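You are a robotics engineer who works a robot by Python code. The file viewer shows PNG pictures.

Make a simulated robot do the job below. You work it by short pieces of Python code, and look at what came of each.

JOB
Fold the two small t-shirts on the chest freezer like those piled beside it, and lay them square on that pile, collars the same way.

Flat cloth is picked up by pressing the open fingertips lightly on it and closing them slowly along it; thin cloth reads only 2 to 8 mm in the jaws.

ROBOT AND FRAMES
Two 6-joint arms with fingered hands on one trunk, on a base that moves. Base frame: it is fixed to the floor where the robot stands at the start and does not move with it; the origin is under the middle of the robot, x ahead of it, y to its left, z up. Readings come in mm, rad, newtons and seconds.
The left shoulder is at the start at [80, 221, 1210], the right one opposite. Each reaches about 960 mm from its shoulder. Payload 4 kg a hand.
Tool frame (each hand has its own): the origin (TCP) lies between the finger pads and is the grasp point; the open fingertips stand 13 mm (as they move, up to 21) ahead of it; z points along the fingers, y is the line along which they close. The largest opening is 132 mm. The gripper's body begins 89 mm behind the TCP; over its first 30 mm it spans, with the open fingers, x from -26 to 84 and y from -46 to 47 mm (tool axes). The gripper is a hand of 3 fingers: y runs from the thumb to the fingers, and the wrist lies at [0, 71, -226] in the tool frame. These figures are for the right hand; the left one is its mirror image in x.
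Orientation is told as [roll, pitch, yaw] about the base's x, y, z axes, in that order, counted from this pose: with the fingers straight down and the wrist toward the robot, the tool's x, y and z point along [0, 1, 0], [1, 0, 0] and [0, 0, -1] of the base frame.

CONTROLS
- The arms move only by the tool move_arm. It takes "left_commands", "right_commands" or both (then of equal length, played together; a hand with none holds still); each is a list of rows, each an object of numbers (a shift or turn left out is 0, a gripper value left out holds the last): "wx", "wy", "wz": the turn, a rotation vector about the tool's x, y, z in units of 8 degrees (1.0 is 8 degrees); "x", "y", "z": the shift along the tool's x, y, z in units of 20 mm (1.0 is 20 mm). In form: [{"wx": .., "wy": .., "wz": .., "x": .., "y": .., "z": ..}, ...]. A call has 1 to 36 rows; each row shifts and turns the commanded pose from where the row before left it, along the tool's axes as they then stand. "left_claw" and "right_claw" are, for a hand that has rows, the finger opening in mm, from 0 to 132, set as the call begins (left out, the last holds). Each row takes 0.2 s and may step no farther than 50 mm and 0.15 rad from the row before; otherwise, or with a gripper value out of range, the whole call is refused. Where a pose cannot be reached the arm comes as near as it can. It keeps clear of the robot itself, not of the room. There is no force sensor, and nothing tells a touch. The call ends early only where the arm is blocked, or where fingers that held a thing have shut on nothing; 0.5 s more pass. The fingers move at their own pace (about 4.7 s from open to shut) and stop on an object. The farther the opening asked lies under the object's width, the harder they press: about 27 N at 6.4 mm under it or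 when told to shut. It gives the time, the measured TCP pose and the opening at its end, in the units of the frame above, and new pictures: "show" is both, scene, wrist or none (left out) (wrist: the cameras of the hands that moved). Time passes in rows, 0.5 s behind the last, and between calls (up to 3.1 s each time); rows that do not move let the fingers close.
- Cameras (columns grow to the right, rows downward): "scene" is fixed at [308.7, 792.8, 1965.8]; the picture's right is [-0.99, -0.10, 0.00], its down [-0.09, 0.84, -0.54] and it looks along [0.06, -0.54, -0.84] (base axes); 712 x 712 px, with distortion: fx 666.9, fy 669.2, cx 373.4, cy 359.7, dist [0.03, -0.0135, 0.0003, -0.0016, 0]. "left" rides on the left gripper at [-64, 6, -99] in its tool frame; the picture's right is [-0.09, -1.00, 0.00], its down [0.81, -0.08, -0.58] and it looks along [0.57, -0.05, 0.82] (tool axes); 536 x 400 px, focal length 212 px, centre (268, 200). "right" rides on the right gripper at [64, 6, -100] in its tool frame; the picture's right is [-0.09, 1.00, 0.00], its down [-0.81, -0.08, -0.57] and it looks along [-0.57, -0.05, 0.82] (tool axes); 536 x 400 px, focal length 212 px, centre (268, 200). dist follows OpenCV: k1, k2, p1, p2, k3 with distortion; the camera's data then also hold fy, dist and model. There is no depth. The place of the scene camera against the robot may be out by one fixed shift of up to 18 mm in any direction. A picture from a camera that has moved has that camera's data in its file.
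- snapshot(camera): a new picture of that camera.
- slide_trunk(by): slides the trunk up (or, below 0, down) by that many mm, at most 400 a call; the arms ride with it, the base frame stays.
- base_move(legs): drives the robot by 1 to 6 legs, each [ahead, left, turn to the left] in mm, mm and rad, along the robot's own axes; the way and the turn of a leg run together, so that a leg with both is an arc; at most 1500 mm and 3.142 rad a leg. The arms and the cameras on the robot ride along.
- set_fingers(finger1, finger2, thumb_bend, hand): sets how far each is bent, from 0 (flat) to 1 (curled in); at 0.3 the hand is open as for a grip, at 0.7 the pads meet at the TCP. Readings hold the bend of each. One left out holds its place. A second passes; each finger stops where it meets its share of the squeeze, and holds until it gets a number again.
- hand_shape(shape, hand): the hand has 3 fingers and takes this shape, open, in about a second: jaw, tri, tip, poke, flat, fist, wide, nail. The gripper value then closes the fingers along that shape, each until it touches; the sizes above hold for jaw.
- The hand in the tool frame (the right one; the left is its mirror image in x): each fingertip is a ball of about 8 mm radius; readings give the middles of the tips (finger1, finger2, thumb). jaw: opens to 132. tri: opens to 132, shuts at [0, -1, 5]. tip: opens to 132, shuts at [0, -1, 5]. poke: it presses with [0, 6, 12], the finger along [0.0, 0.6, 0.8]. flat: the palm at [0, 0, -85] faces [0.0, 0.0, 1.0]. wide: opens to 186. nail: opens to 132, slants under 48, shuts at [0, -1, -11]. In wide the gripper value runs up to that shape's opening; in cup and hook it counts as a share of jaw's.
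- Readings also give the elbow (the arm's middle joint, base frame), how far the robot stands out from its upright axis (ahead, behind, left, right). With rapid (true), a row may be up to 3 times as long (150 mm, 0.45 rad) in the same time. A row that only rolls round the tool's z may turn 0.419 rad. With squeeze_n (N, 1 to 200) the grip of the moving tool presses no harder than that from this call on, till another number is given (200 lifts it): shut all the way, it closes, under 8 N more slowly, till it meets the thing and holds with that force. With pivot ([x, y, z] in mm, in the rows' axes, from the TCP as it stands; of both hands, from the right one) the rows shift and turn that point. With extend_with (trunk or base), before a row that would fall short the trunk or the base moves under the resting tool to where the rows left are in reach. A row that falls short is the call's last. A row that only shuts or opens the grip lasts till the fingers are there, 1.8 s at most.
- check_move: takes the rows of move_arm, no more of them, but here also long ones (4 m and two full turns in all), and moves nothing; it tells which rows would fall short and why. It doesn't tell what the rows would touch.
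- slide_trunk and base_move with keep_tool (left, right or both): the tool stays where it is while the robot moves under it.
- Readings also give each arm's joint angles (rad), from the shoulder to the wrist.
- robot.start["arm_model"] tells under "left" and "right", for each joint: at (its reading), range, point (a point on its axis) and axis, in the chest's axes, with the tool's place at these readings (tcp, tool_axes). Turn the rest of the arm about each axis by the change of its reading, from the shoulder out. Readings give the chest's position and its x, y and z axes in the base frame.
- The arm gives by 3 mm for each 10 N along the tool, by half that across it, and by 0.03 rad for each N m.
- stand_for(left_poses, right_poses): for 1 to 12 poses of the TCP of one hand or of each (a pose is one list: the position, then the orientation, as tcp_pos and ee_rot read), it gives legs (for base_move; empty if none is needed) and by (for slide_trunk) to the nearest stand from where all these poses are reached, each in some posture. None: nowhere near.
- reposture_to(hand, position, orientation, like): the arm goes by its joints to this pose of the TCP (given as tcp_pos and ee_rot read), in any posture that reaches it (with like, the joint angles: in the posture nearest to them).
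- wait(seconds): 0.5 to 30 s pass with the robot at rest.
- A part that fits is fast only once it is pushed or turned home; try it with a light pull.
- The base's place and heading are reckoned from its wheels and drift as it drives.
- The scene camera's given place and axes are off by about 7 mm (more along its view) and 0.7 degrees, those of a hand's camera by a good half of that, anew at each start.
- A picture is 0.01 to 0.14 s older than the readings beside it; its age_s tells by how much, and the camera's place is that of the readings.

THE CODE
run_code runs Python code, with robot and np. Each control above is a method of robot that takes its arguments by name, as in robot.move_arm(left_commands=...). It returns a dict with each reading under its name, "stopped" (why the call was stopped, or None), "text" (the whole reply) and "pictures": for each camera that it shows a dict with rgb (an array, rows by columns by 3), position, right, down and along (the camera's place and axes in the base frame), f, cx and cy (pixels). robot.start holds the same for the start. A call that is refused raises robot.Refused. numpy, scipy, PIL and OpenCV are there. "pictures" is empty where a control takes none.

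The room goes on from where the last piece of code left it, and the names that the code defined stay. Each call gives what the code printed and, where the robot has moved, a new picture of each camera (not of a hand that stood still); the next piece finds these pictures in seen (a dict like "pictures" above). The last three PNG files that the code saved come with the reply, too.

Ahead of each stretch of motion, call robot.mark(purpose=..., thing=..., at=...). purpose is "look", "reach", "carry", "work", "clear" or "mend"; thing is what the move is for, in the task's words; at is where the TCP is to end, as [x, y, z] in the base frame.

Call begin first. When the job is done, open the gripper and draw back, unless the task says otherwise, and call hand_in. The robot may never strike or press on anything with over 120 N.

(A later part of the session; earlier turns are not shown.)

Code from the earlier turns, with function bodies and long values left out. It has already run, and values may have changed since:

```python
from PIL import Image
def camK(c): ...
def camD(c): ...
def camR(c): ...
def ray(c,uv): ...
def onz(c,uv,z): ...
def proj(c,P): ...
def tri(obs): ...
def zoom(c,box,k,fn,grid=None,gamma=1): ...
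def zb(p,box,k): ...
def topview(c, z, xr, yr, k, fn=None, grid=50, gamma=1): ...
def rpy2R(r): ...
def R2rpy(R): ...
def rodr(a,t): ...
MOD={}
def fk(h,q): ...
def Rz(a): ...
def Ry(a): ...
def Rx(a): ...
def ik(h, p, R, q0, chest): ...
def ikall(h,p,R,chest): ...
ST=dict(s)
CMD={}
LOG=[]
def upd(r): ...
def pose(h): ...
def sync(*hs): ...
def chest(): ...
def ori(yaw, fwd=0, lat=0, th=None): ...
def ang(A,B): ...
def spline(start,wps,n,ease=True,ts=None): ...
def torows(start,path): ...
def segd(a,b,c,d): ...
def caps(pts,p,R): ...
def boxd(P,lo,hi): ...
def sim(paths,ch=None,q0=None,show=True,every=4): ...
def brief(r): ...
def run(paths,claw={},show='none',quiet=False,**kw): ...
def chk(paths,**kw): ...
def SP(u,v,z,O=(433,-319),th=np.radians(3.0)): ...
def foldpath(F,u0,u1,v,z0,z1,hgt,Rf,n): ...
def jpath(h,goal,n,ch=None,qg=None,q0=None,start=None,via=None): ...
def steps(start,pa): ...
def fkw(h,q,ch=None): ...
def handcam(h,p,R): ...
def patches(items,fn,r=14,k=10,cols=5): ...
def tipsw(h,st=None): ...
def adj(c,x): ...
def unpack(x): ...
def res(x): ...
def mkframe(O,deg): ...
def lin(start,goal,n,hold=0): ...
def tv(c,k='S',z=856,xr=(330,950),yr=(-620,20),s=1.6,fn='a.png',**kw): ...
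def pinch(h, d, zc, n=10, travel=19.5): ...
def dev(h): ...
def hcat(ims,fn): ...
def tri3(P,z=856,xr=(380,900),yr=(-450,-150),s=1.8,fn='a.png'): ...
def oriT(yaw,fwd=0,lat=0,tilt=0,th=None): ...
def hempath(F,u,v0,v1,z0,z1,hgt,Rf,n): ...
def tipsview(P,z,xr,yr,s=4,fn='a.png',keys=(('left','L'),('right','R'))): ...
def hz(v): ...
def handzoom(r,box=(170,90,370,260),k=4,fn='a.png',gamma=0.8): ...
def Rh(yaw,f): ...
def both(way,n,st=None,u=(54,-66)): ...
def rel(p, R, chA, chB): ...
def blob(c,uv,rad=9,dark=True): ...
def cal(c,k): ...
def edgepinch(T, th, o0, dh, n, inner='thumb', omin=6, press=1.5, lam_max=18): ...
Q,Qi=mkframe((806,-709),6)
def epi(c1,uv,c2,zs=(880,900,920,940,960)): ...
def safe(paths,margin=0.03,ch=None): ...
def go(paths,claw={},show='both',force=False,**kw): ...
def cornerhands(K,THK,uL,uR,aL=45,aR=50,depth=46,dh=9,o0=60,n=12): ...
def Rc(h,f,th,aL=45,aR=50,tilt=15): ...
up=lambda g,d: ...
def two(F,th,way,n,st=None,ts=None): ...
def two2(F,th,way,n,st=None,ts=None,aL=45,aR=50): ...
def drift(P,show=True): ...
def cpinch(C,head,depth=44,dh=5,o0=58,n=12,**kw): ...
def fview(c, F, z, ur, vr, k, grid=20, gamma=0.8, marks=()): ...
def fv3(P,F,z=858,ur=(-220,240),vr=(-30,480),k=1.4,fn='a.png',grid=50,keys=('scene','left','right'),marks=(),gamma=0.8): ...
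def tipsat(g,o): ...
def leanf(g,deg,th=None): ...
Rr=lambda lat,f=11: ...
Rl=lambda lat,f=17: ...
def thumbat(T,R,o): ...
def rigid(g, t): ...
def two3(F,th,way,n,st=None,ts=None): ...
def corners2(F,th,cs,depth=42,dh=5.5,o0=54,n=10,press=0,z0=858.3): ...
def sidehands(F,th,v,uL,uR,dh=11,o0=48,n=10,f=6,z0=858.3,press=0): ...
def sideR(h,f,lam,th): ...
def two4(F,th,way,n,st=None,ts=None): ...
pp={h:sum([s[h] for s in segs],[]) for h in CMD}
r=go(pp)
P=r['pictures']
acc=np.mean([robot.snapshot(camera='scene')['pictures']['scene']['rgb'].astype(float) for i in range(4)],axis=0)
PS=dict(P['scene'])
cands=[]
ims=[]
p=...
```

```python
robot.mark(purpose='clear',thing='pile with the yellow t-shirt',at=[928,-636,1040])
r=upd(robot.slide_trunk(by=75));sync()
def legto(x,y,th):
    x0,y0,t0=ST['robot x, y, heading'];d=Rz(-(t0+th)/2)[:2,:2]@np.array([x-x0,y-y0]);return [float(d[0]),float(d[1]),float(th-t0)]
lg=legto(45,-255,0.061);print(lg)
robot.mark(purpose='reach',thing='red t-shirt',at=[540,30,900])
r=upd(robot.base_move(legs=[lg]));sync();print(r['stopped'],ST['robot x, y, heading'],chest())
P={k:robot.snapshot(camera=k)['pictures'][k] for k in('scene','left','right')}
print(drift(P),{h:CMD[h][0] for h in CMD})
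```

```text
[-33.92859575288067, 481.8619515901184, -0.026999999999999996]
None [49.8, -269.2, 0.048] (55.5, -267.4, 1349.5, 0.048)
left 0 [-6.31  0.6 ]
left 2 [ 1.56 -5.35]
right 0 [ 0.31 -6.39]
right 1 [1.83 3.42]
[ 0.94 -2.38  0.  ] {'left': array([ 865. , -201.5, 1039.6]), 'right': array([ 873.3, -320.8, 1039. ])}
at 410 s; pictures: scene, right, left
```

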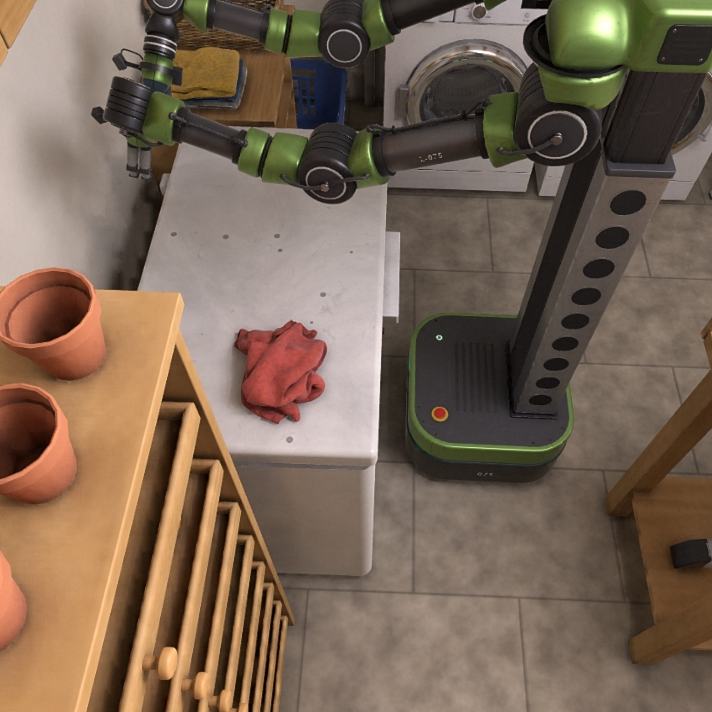

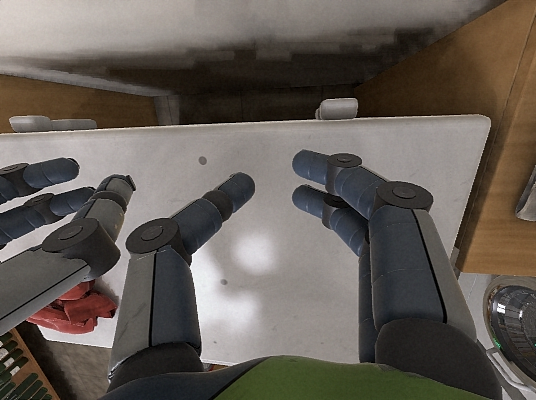

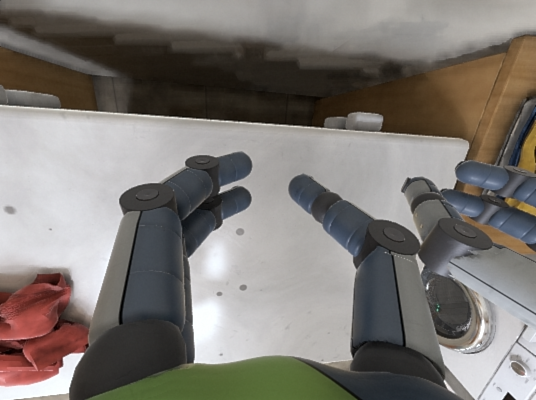

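```python
r=robot.snapshot(camera='scene')
PS=r['pictures']
Image.fromarray(PS['scene']['rgb']).resize((1068,1068),Image.BICUBIC).save('a.png')
topview(cal(PS['scene'],'S'),865,(380,760),(-60,340),2.6,'b.png',gamma=0.6)
print(r['text'][:1500])
```

```text
taken
at 410 s; pictures: a.png, b.png
```

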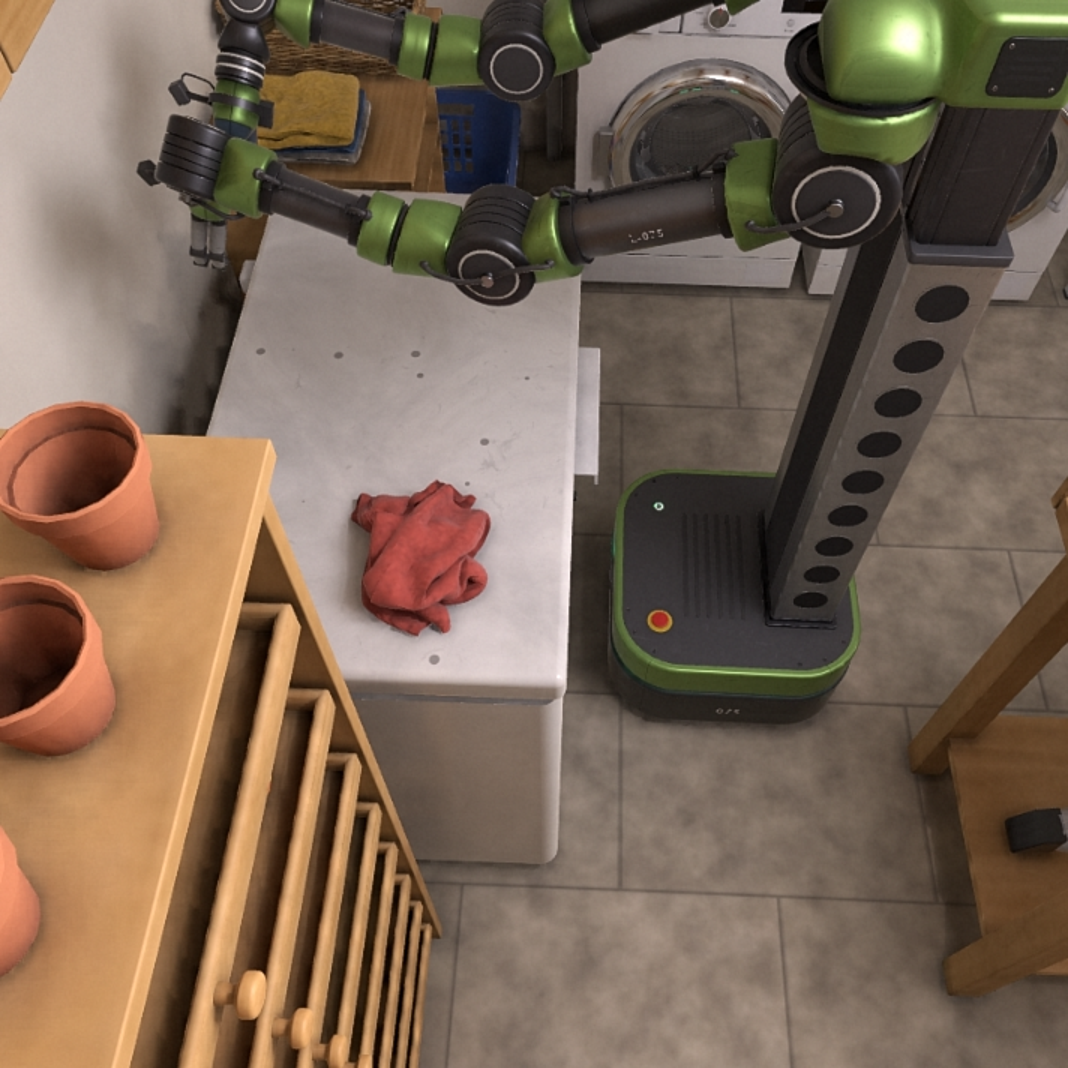

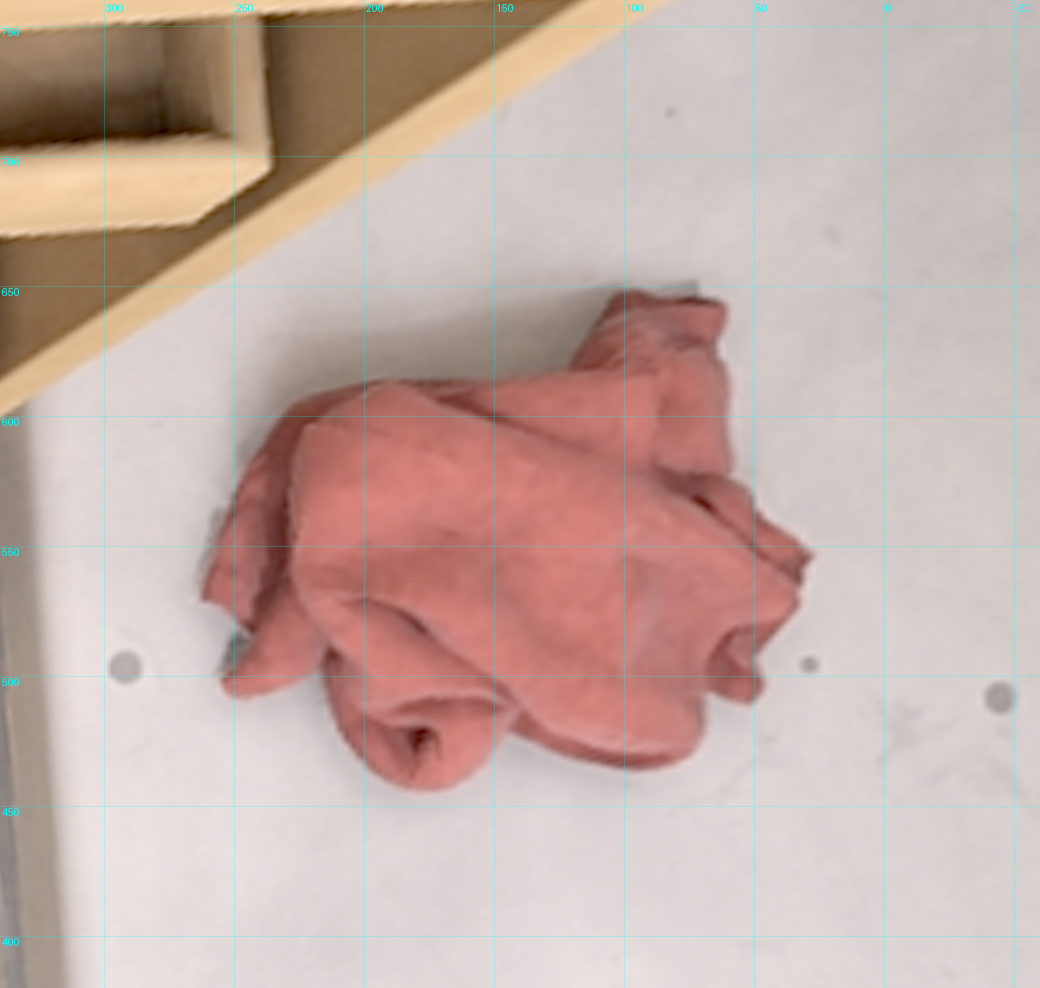

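```python
cen=np.array([550,140,875.]);L=[]
for i,r in enumerate(LOG):
    for k,c in r.get('pictures',{}).items():
        if k=='scene': continue
        v=cen-c['position'];d=np.linalg.norm(v)
        if v@c['along']<=0: continue
        uv=proj(c,cen)[0]
        if 30<uv[0]<506 and 30<uv[1]<370:
            a=c['rgb'].astype(int);m=((a[...,0]-a[...,1])>45)&(abs(a[...,1]-a[...,2])<25)
            L.append((int(m.sum()),i,k,int(d),c['position'].round(),uv.round()))
L.sort(key=lambda t:-t[0])
for l in L[:16]: print(l)
print(len(LOG))
print(ST['left_joint angles'],ST['right_joint angles'],chest())
```

```text
(15081, 4, 'left', 272, array([ 490.,   31., 1117.]), array([216., 127.]))
(5554, 17, 'left', 507, array([ 782., -300.,  978.]), array([ 36., 213.]))
(4998, 21, 'right', 576, array([ 507., -413., 1032.]), array([ 43., 305.]))
(4521, 14, 'left', 570, array([ 786., -368.,  984.]), array([ 33., 210.]))
(4002, 104, 'right', 601, array([ 490., -446.,  998.]), array([ 57., 286.]))
(2877, 38, 'right', 689, array([ 601., -542.,  961.]), array([ 36., 287.]))
(2058, 24, 'right', 589, array([ 580., -408., 1088.]), array([117., 297.]))
(1795, 50, 'right', 619, array([ 556., -473.,  965.]), array([ 72., 336.]))
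(1731, 49, 'right', 628, array([ 547., -480.,  980.]), array([ 32., 369.]))
(1573, 55, 'right', 848, array([ 333., -576., 1276.]), array([150., 229.]))
(1034, 51, 'right', 625, array([ 556., -472., 1005.]), array([ 91., 315.]))
(865, 35, 'left', 655, array([ 414., -493.,  979.]), array([220., 358.]))
(847, 106, 'right', 643, array([ 825., -429.,  996.]), array([257., 343.]))
(811, 22, 'right', 604, array([ 841., -371., 1015.]), array([196., 352.]))
(782, 52, 'right', 821, array([ 585., -468., 1426.]), array([232., 264.]))
(660, 114, 'right', 643, array([ 840., -393., 1089.]), array([ 35., 246.]))
124
[-0.145, 1.035, 0.0, 0.822, 0.771, -1.466, 1.696] [-0.042, 1.044, 0.0, 0.805, 0.813, -1.569, 1.592] (55.5, -267.4, 1349.5, 0.048)
at 410 s; pictures: none, as the robot has not moved
```

```python
c=LOG[4]['pictures']['left']
zoom(c,(110,30,330,230),5,'a.png',grid=20,gamma=0.7)
topview(cal(c,'L'),865,(380,760),(-60,340),2.6,'b.png',gamma=0.6)
```

```text
at 410 s; pictures: a.png, b.png
```

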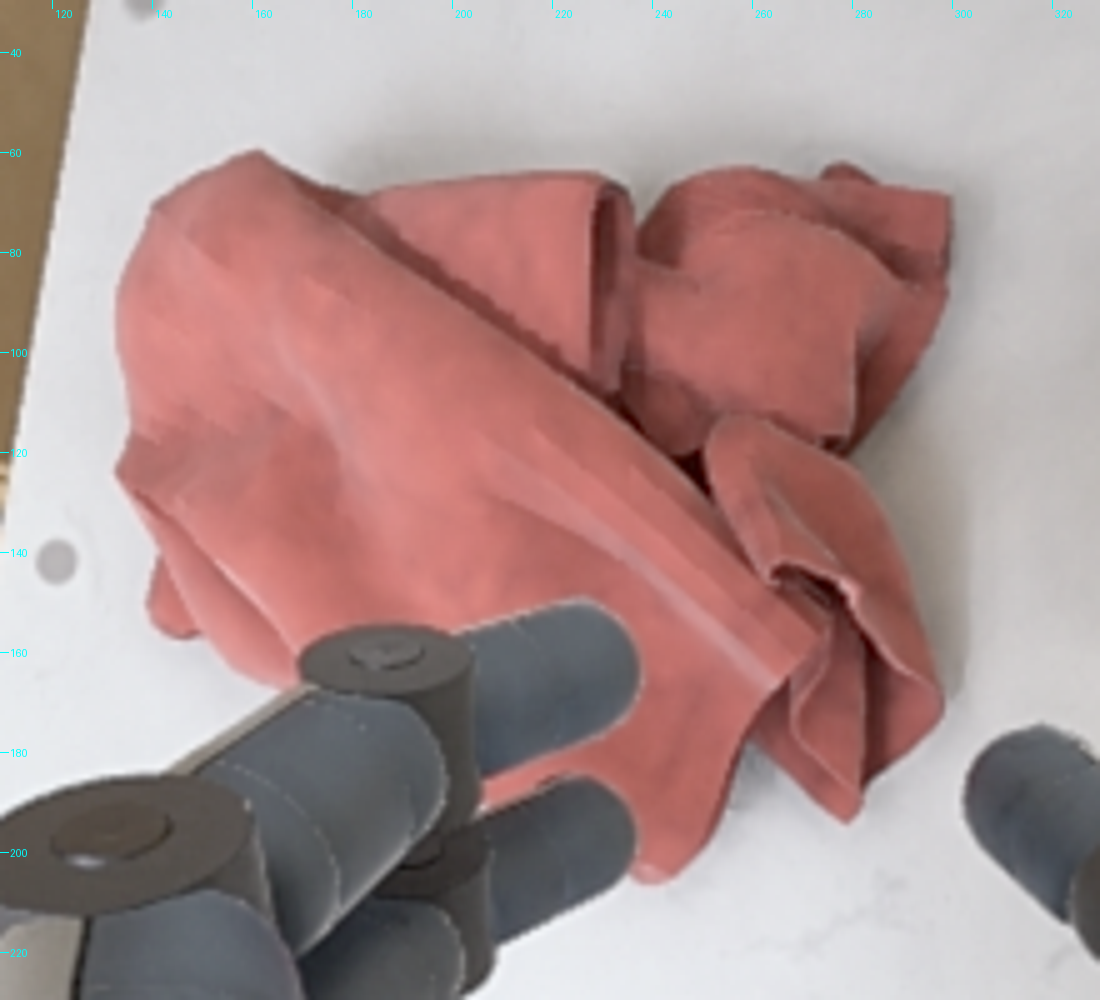

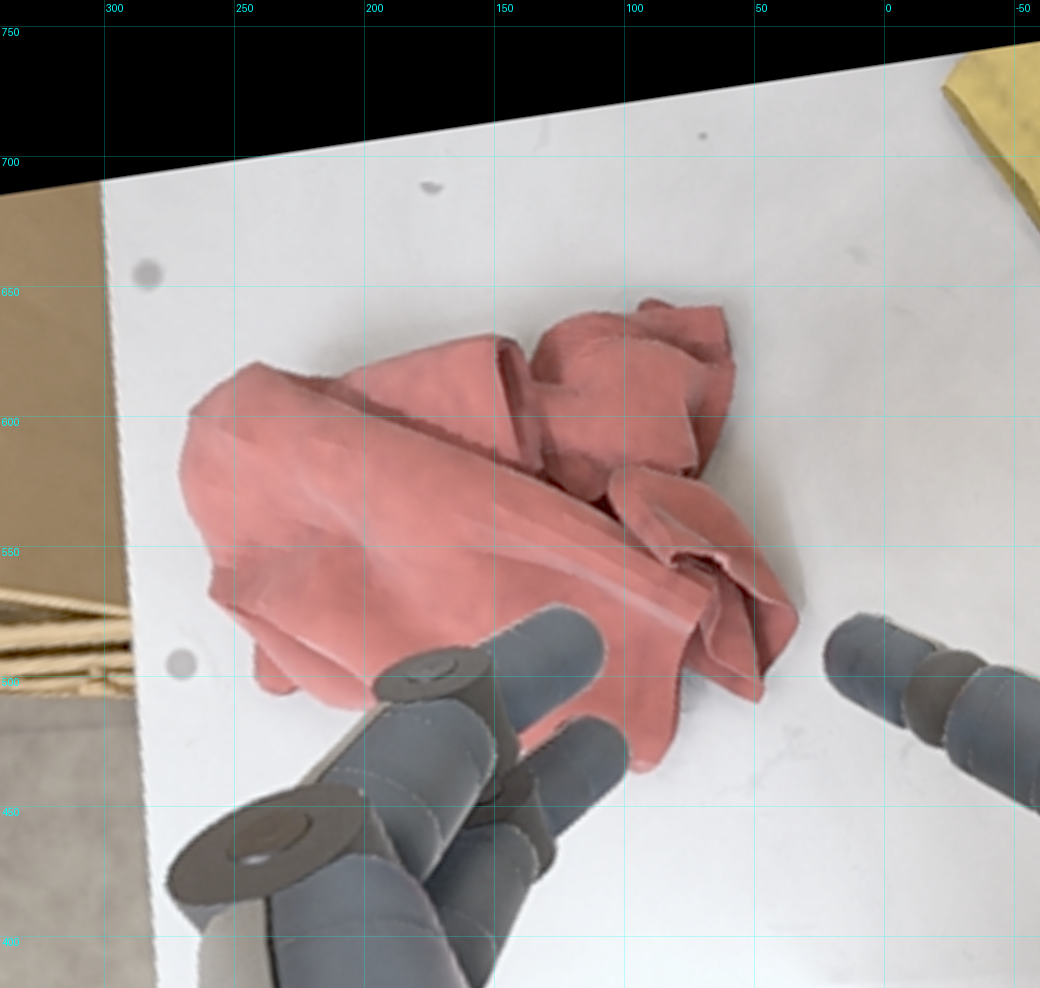

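```python
cS=cal(PS['scene'],'S');cL=cal(LOG[4]['pictures']['left'],'L')
def sv(x,y,z=865): return proj(cS,[x,y,z])[0]
for nm,a,b in [('tube',sv(617,90),(229,65)),('farcorner',sv(644,62),(299,68)),('pt545',sv(546,27),(298,172)),('pt495',sv(492,50),(279,194)),('top',sv(613,188),(161,60)),('c530',sv(530,33),(274,157)),('pt250',sv(496,252),(141,155))]:
    p,e=tri([(cS,a),(cL,b)]);print(nm,p.round(),np.round(e,1))
ims=[]
for i,k in((17,'left'),(21,'right'),(104,'right'),(24,'right')):
    c=LOG[i]['pictures'][k];uv=proj(c,cen)[0];u,v=int(uv[0]),int(uv[1]);box=(max(u-70,0),max(v-90,0),max(u-70,0)+140,min(v+90,400))
    ims.append(Image.fromarray(c['rgb']).crop(box).resize((int(140*3),int((box[3]-box[1])*3)),Image.BICUBIC))
hcat(ims,'a.png')
zoom(PS['scene'],(225,310,335,430),9,'b.png',gamma=0.6)
```

```text
tube [601. 125. 919.] [0.7 0.7]
farcorner [643.  63. 866.] [0.8 0.8]
pt545 [532.  34. 876.] [11.8 11.8]
pt495 [491.  49. 864.] [1.2 1.2]
top [601. 210. 904.] [1. 1.]
c530 [524.  60. 904.] [1.5 1.5]
pt250 [496. 246. 854.] [1.7 1.7]
at 410 s; pictures: a.png, b.png
```

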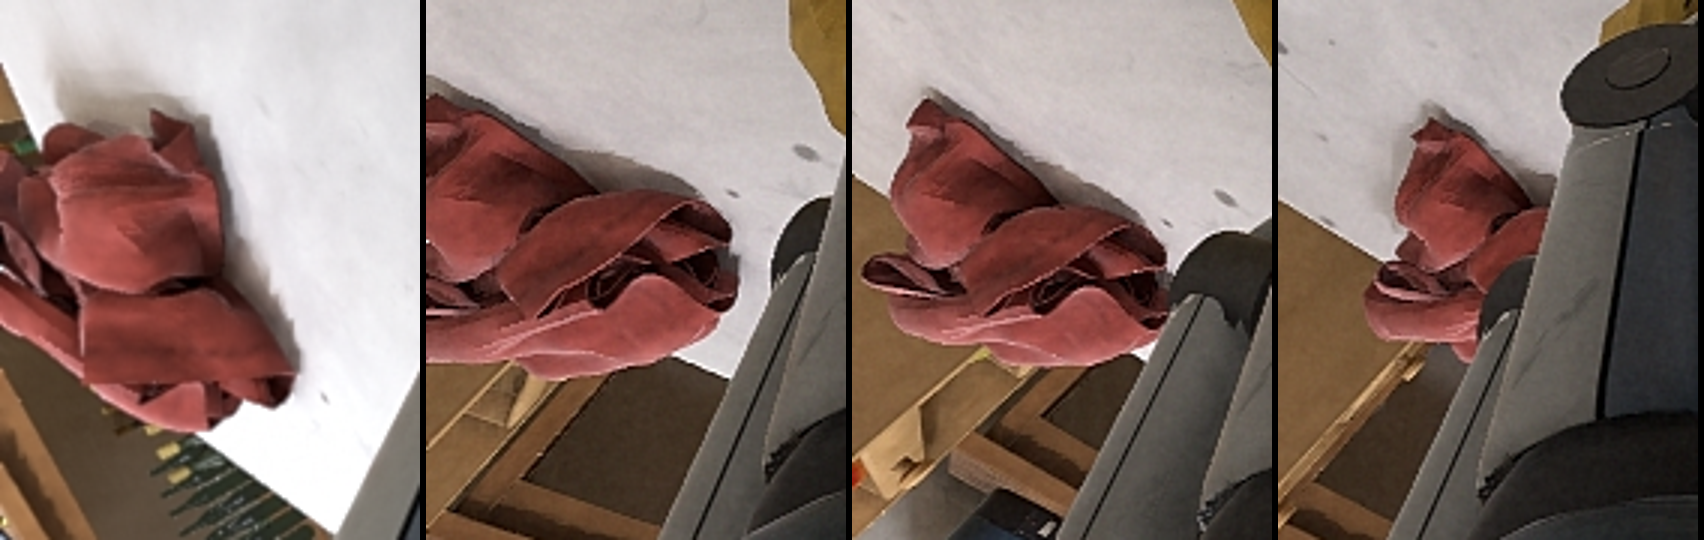

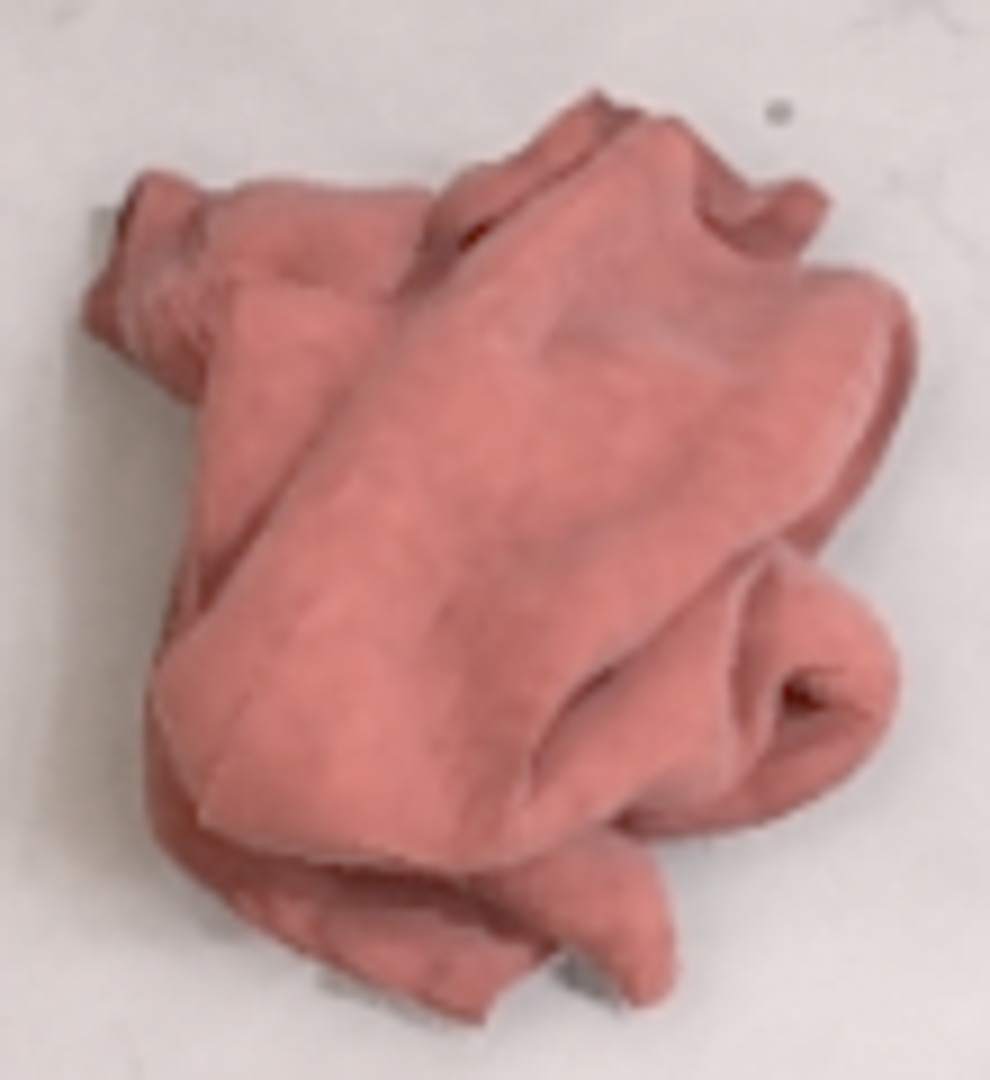

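```python
print(MOD['left']['rg'],MOD['right']['rg'])
ch=chest()
for h,p,args in [('left',(515,0,975),(90,0,0)),('left',(515,0,975),(90,0,25)),('left',(515,0,975),(135,0,25)),('left',(515,0,975),(180,0,25)),('left',(515,0,975),(45,0,25)),('left',(515,0,975),(45,20,30)),('left',(515,0,975),(-90,20,25)),('right',(520,-140,940),(-170,10,30)),('right',(520,-140,940),(-135,10,30)),('right',(520,-140,940),(-90,10,40))]:
    q,e,_=ik(h,np.array(p,float),ori(*args),np.array(ST[h+'_joint angles']),ch);print(h,args,q,round(e,1))
```

```text
[[-1.87  1.87]
 [-1.15  2.16]
 [ 0.    0.  ]
 [ 0.03  2.57]
 [-2.86  2.86]
 [-2.01  2.01]
 [-3.    3.  ]] [[-1.87  1.87]
 [-1.15  2.16]
 [ 0.    0.  ]
 [ 0.03  2.57]
 [-2.86  2.86]
 [-2.01  2.01]
 [-3.    3.  ]]
left (90, 0, 0) [ 0.24  0.11  0.    2.16  0.86 -2.01  1.92] 50.4
left (90, 0, 25) [-0.04  0.07  0.    2.22  0.26 -2.01  1.8 ] 57.1
left (135, 0, 25) [-0.07  0.11  0.    2.25  0.05 -1.89  2.36] 0.0
left (180, 0, 25) [-0.21  0.04  0.    2.27 -0.48 -1.63  3.  ] 1.4
left (45, 0, 25) [-0.08  1.16  0.    0.03  0.16 -2.01  1.3 ] 176.5
left (45, 20, 30) [-0.16 -0.13  0.    2.31 -0.1  -2.01  0.84] 78.5
left (-90, 20, 25) [-0.39  0.01  0.    2.16  1.84  1.88  1.38] 0.0
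right (-170, 10, 30) [-0.39 -0.12  0.    1.99  0.73 -0.69  3.  ] 94.1
right (-135, 10, 30) [-0.52 -0.02  0.    2.07  0.46 -0.93  2.97] 0.0
right (-90, 10, 40) [-0.35  0.02  0.    1.92  1.23 -1.21  1.91] 0.0
at 410 s; pictures: none, as the robot has not moved
```

```python
def camat(h,g):
    c0=[r['pictures'][h] for r in LOG if h in r.get('pictures',{})][-1]
    r0=[r for r in LOG if h in r.get('pictures',{})][-1]
    p0=np.array(r0[h+'_tcp_pos'],float);R0=rpy2R(r0[h+'_ee_rot']);M=g[1]@R0.T
    c=dict(c0);c['position']=g[0]+M@(np.array(c0['position'])-p0)
    for k in('right','down','along'): c[k]=M@np.array(c0[k])
    return c
hem=np.array([[524,60,904],[491,49,864],[535,34,870],[555,70,900],[470,90,890]])
gl=(np.array([535,0,950.]),ori(125,5,22));gr=(np.array([505,-135,945.]),ori(-122,8,20))
for h,g in(('left',gl),('right',gr)):
    c=camat(h,g);print(h,c['position'].round(),proj(c,hem).round().tolist(),proj(c,tipsat(g,40)).round().tolist())
pa={'left':spline(CMD['left'],[gl],12),'right':spline(CMD['right'],[gr],12)}
sim(pa);print(safe(pa))
```

```text
left [ 575.    3. 1061.] [[218.0, 130.0], [224.0, 164.0], [263.0, 143.0], [237.0, 89.0], [167.0, 151.0]] [[220.0, 202.0], [219.0, 166.0], [317.0, 193.0]]
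right [ 546. -206. 1032.] [[150.0, 205.0], [193.0, 202.0], [172.0, 176.0], [129.0, 186.0], [177.0, 231.0]] [[317.0, 163.0], [315.0, 199.0], [219.0, 191.0]]
 0 | l [ 848 -191 1035] q[-0.14  0.96  0.95  0.74 -1.5   1.76] e0 dq0.13 wall205 | r [ 855 -311 1034] q[-0.06  0.97  0.92  0.82 -1.58  1.66] e0 dq0.11 wall204  self49 
 4 | l [ 735 -122 1004] q[-0.11  0.59  1.59  0.54 -1.69  2.04] e0 dq0.15 freezer142 | r [ 728 -248 1002] q[-0.17  0.58  1.54  0.8  -1.54  2.11] e0 dq0.15 freezer139  self42 
 8 | l [600 -40 968] q[-0.06  0.25  2.04  0.32 -1.81  2.17] e0 dq0.09 freezer114 | r [ 578 -172  964] q[-0.4   0.21  1.95  0.62 -1.32  2.54] e0 dq0.10 freezer128  self39 
11 | l [535   0 950] q[-0.02  0.09  2.2   0.21 -1.82  2.19] e0 dq0.04 freezer143 | r [ 505 -135  945] q[-0.57  0.06  2.07  0.46 -1.16  2.78] e0 dq0.07 freezer149  self40 
True
at 410 s; pictures: none, as the robot has not moved
```

```python
gr=(np.array([510,-125,950.]),ori(-125,5,4))
c=camat('right',gr);print(proj(c,hem).round().tolist())
pa={'left':spline(CMD['left'],[gl],12),'right':spline(CMD['right'],[gr],12)}
sim(pa,every=11)
robot.mark(purpose='reach',thing='red t-shirt, its hem',at=[535,0,950])
r=go(pa,{'left':42});P=r['pictures']
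print(drift(P))
zoom(P['left'],(130,20,340,220),5,'a.png',grid=20,gamma=0.7)
zoom(P['right'],(60,80,240,260),5.5,'b.png',grid=20,gamma=0.7)
```

```text
[[127.0, 240.0], [175.0, 231.0], [150.0, 204.0], [99.0, 223.0], [158.0, 267.0]]
 0 | l [ 848 -191 1035] q[-0.14  0.96  0.95  0.74 -1.5   1.76] e0 dq0.13 wall205 | r [ 855 -311 1035] q[-0.06  0.97  0.92  0.8  -1.58  1.67] e0 dq0.12 wall204  self47 
 7 | l [631 -59 976] q[-0.07  0.33  1.95  0.37 -1.79  2.16] e0 dq0.10 freezer109 | r [ 616 -182  976] q[-0.43  0.38  1.83  0.45 -1.5   2.52] e0 dq0.12 freezer118  self9 !!
 8 | l [600 -40 968] q[-0.06  0.25  2.04  0.32 -1.81  2.17] e0 dq0.09 freezer114 | r [ 582 -164  968] q[-0.51  0.32  1.89  0.37 -1.47  2.63] e0 dq0.12 freezer122  self6 !!
 9 | l [574 -24 960] q[-0.04  0.19  2.11  0.27 -1.82  2.19] e0 dq0.07 freezer123 | r [ 552 -148  960] q[-0.58  0.28  1.93  0.3  -1.45  2.74] e0 dq0.10 freezer127  self3 !!
10 | l [552 -10 954] q[-0.03  0.13  2.16  0.24 -1.82  2.19] e0 dq0.05 freezer133 | r [ 528 -135  954] q[-0.64  0.25  1.96  0.23 -1.43  2.83] e0 dq0.09 freezer133  self1 !!
11 | l [535   0 950] q[-0.02  0.09  2.2   0.21 -1.82  2.19] e0 dq0.04 freezer143 | r [ 510 -125  950] q[-0.69  0.23  1.97  0.18 -1.42  2.9 ] e0 dq0.07 freezer138  self-1 !!
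t 414.4 stopped None
left [534.9   1.7 948.9] dev [-0.1  1.7 -1.1] rot0.006 open 42.2 q [-0.02  0.09  2.2   0.21 -1.81  2.19] tips [[-12.0, 29.0, 4.6], [12.5, 29.5, 5.0], [-0.1, -29.4, 3.7]]
right [ 510.  -123.3  949.2] dev [ 0.   1.7 -0.8] rot0.004 open 23.3 q [-0.68  0.23  1.98  0.18 -1.42  2.89] tips [[12.0, 19.2, 5.2], [-12.1, 18.7, 4.3], [-0.5, -20.3, 4.0]]
left 2 [ 0.71 -6.24]
left 3 [ 1.14 -6.46]
left 4 [ 1.77 -5.99]
[ 1.14 -6.24  0.  ]
at 414 s; pictures: scene, right, left, a.png, b.png
```

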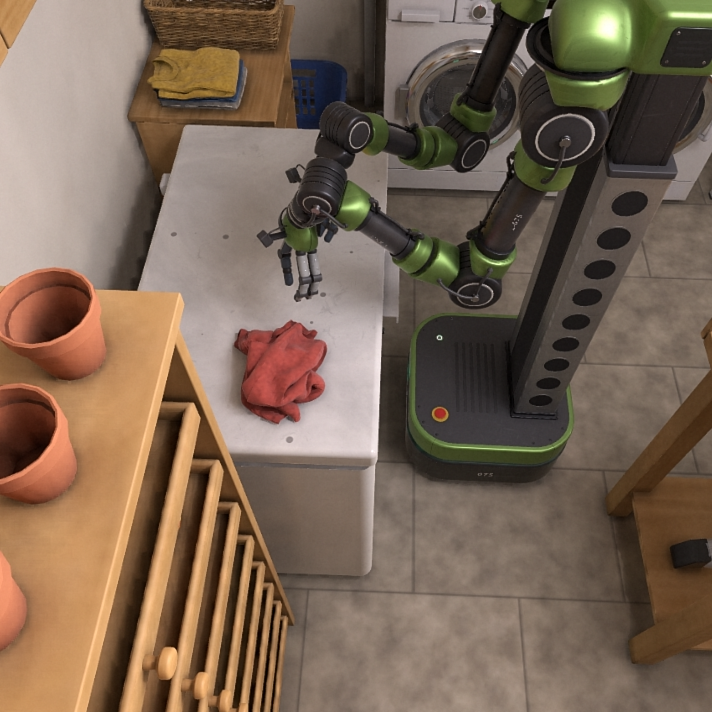

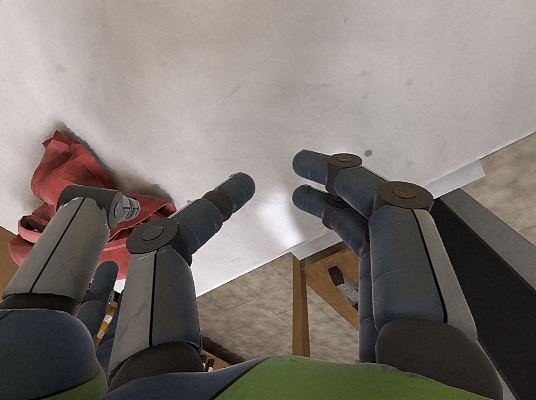

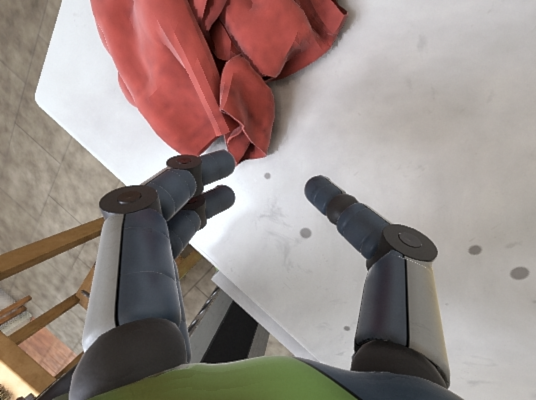

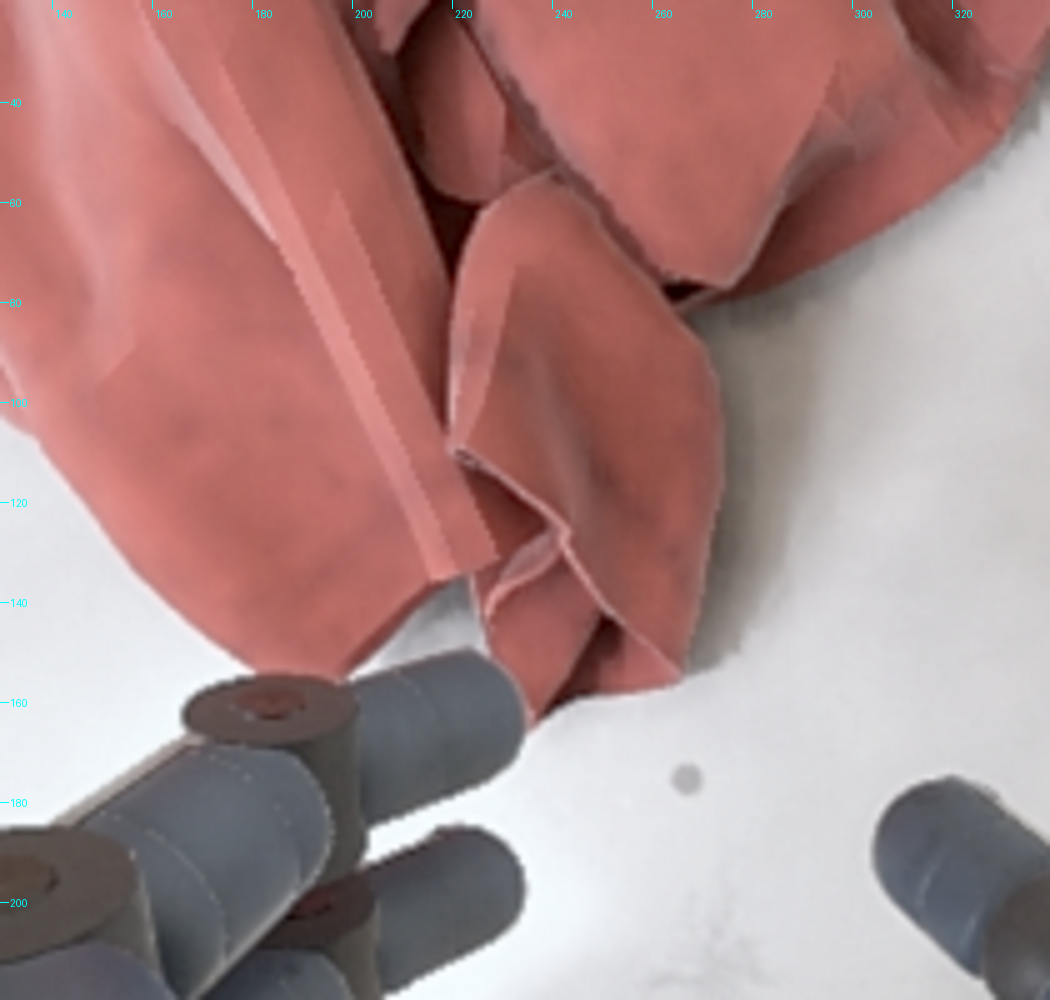

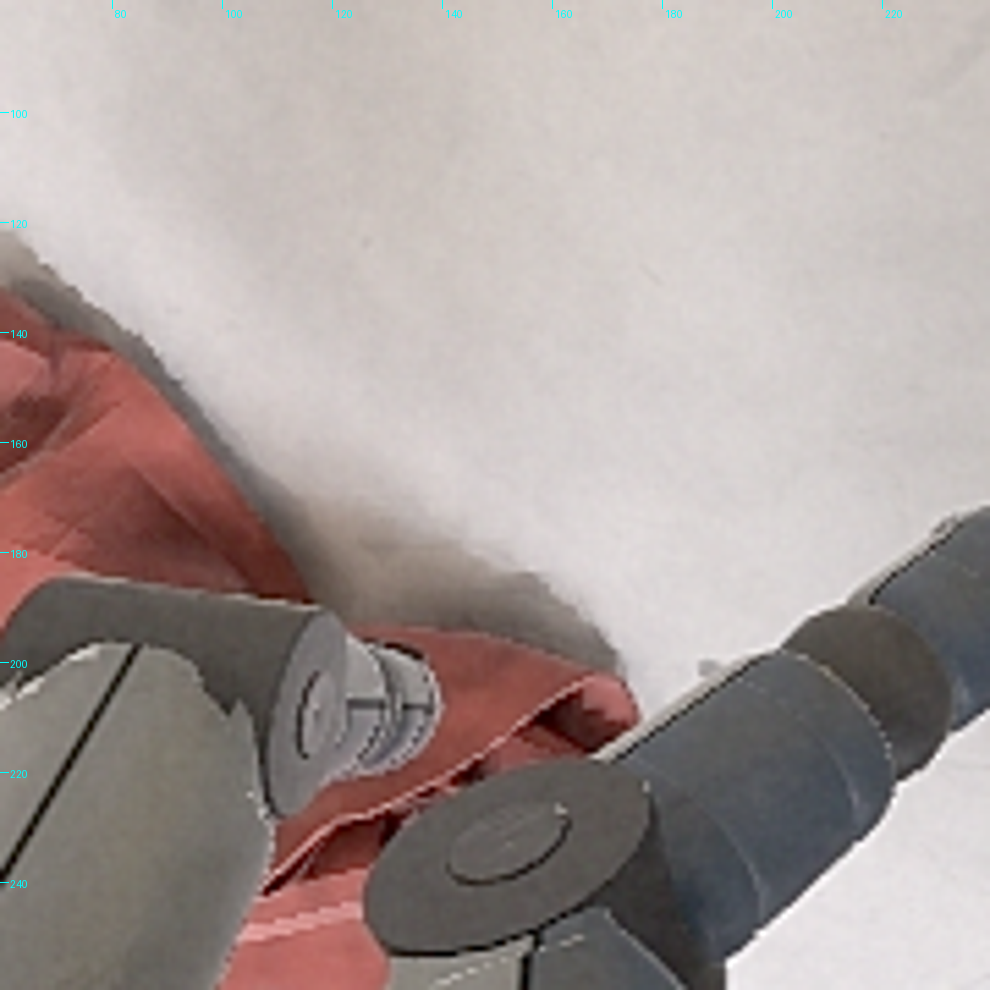

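```python
DR=np.array([1.1,-6.2,0]);P0=P
c=LOG[104]['pictures']['right'];zoom(c,(0,215,110,330),9,'a.png',grid=10,gamma=0.6)
c=LOG[21]['pictures']['right'];zoom(c,(0,235,115,350),9,'b.png',grid=10,gamma=0.6)
c=LOG[17]['pictures']['left'];zoom(c,(0,150,110,275),8,'c.png',grid=10,gamma=0.6)
```

```text
at 414 s; pictures: a.png, b.png, c.png
```

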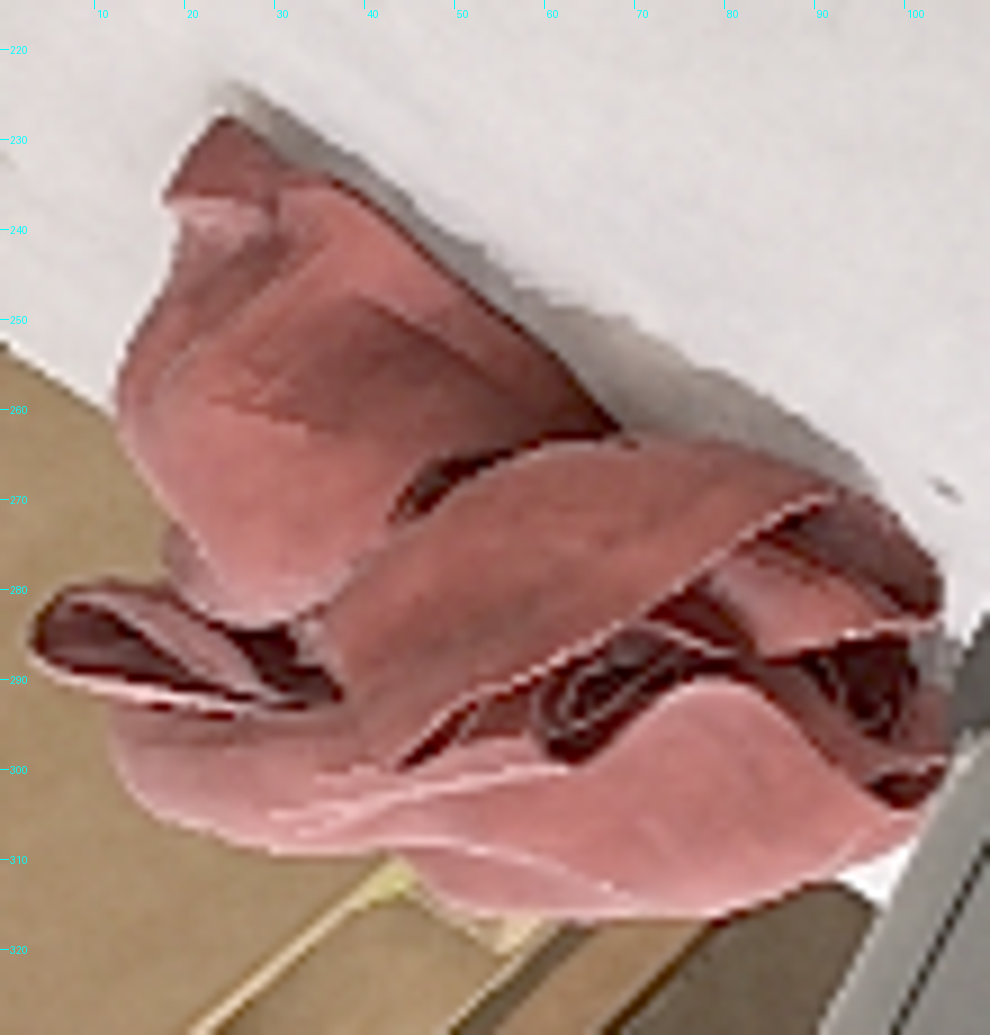

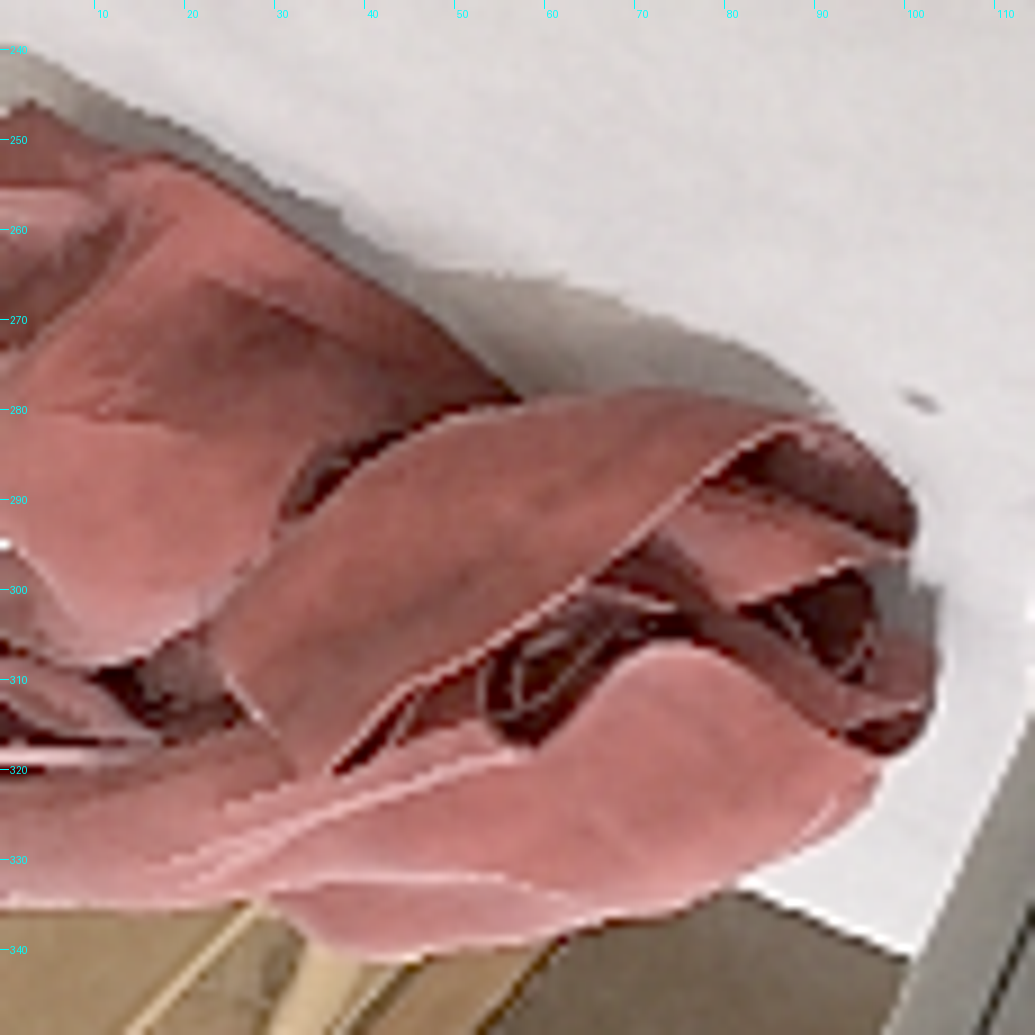

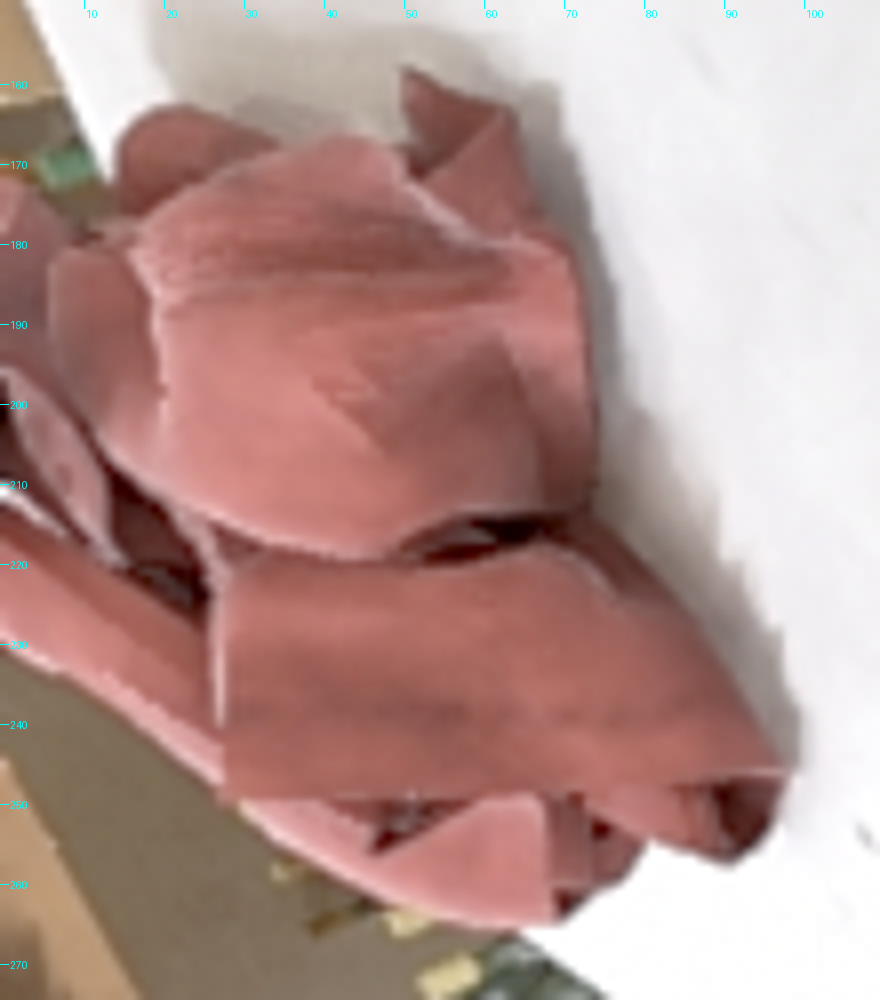

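```python
zoom(P0['left'],(160,0,370,100),5,'a.png',grid=20,gamma=0.7)
# list pictures with much yellow
L=[]
for i,r in enumerate(LOG):
    for k,c in r.get('pictures',{}).items():
        if k=='scene': continue
        a=c['rgb'].astype(int);m=((a[...,0]-a[...,2])>60)&((a[...,1]-a[...,2])>45)&(a[...,0]-a[...,1]<45)
        L.append((i,k[0],int(m.sum()/1000),int(c['position'][2])))
print(L)
```

```text
[(4, 'l', 34, 1117), (5, 'r', 52, 1025), (5, 'l', 49, 1019), (6, 'r', 73, 966), (6, 'l', 62, 964), (7, 'r', 72, 967), (7, 'l', 60, 965), (8, 'r', 76, 1064), (8, 'l', 52, 981), (9, 'r', 102, 979), (9, 'l', 58, 954), (10, 'r', 113, 987), (10, 'l', 63, 973), (11, 'r', 91, 1012), (11, 'l', 63, 1017), (12, 'r', 57, 972), (12, 'l', 65, 974), (13, 'r', 50, 967), (13, 'l', 63, 966), (14, 'r', 36, 956), (14, 'l', 46, 983), (15, 'r', 43, 957), (15, 'l', 48, 980), (16, 'r', 41, 970), (16, 'l', 55, 1047), (17, 'r', 48, 957), (17, 'l', 73, 978), (18, 'r', 36, 1036), (18, 'l', 52, 1027), (19, 'r', 37, 979), (19, 'l', 45, 979), (20, 'r', 41, 966), (20, 'l', 48, 964), (21, 'r', 37, 1031), (21, 'l', 38, 1030), (22, 'r', 9, 1015), (22, 'l', 11, 1013), (23, 'r', 16, 987), (23, 'l', 24, 984), (24, 'r', 30, 1088), (24, 'l', 33, 1088), (25, 'r', 16, 987), (25, 'l', 21, 984), (26, 'r', 12, 1030), (26, 'l', 14, 1030), (27, 'r', 5, 1167), (27, 'l', 38, 1046), (29, 'l', 60, 986), (30, 'l', 58, 959), (31, 'l', 16, 1203), (32, 'l', 24, 1168), (33, 'l', 6, 1165), (34, 'l', 25, 951), (35, 'l', 15, 978), (36, 'r', 42, 1000), (36, 'l', 38, 1000), (38, 'r', 44, 960), (38, 'l', 39, 959), (39, 'r', 13, 1199), (39, 'l', 11, 1198), (40, 'r', 4, 1204), (40, 'l', 14, 1201), (41, 'r', 6, 1137), (41, 'l', 12, 1131), (42, 'r', 26, 1013), (42, 'l', 45, 1007), (46, 'r', 17, 1147), (46, 'l', 18, 1145), (47, 'r', 13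, 963), (47, 'l', 10, 963), (48, 'r', 16, 1088), (48, 'l', 15, 1087), (49, 'r', 47, 980), (49, 'l', 27, 979), (50, 'r', 53, 965), (50, 'l', 38, 961), (51, 'r', 45, 1004), (51, 'l', 38, 1003), (52, 'r', 3, 1426), (52, 'l', 3, 1424), (55, 'r', 4, 1276), (55, 'l', 3, 1275), (56, 'r', 13, 1211), (56, 'l', 11, 1210), (58, 'r', 21, 990), (58, 'l', 23, 988), (59, 'r', 23, 1090), (59, 'l', 25, 1089), (61, 'r', 54, 1030), (61, 'l', 90, 994), (62, 'r', 43, 996), (62, 'l', 97, 966), (63, 'r', 46, 1005), (63, 'l', 78, 988), (64, 'r', 48, 988), (64, 'l', 98, 979), (66, 'r', 41, 1039), (66, 'l', 66, 1015), (67, 'r', 44, 997), (67, 'l', 38, 1000), (70, 'r', 57, 992), (70, 'l', 43, 995), (71, 'r', 39, 972), (71, 'l', 50, 984), (73, 'r', 38, 1034), (73, 'l', 36, 1040), (74, 'r', 51, 982), (75, 'r', 40, 1004), (77, 'r', 46, 993), (78, 'r', 51, 1037), (80, 'r', 59, 992), (80, 'l', 93, 969), (82, 'r', 52, 1006), (83, 'r', 52, 991), (84, 'r', 46, 1005), (85, 'r', 49, 1009), (87, 'r', 63, 994), (89, 'r', 42, 992), (90, 'r', 32, 980), (92, 'r', 43, 1033), (94, 'r', 41, 1009), (95, 'r', 32, 979), (96, 'r', 62, 1023), (97, 'r', 69, 978), (99, 'r', 65, 977), (99, 'l', 90, 969), (101, 'r', 39, 997), (101, 'l', 40, 996), (104, 'r', 35, 997), (104, 'l', 36, 995), (105, 'r', 14, 1122), (105, 'l', 21, 1119), (106, 'r', 15, 995), (106, 'l', 19, 993), (108, 'r', 15, 998), (108, 'l', 18, 996), (109, 'r', 15, 1061), (109, 'l', 16, 1059), (110, 'r', 38, 1014), (110, 'l', 40, 1013), (113, 'r', 32, 997), (113, 'l', 39, 995), (114, 'r', 35, 1089), (114, 'l', 39, 1086), (116, 'r', 36, 1094), (116, 'l', 29, 1093), (120, 'r', 49, 1045), (120, 'l', 46, 1045), (121, 'r', 29, 1075), (121, 'l', 29, 1075), (124, 'r', 0, 1050), (124, 'l', 0, 1060)]
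at 414 s; pictures: a.png
```

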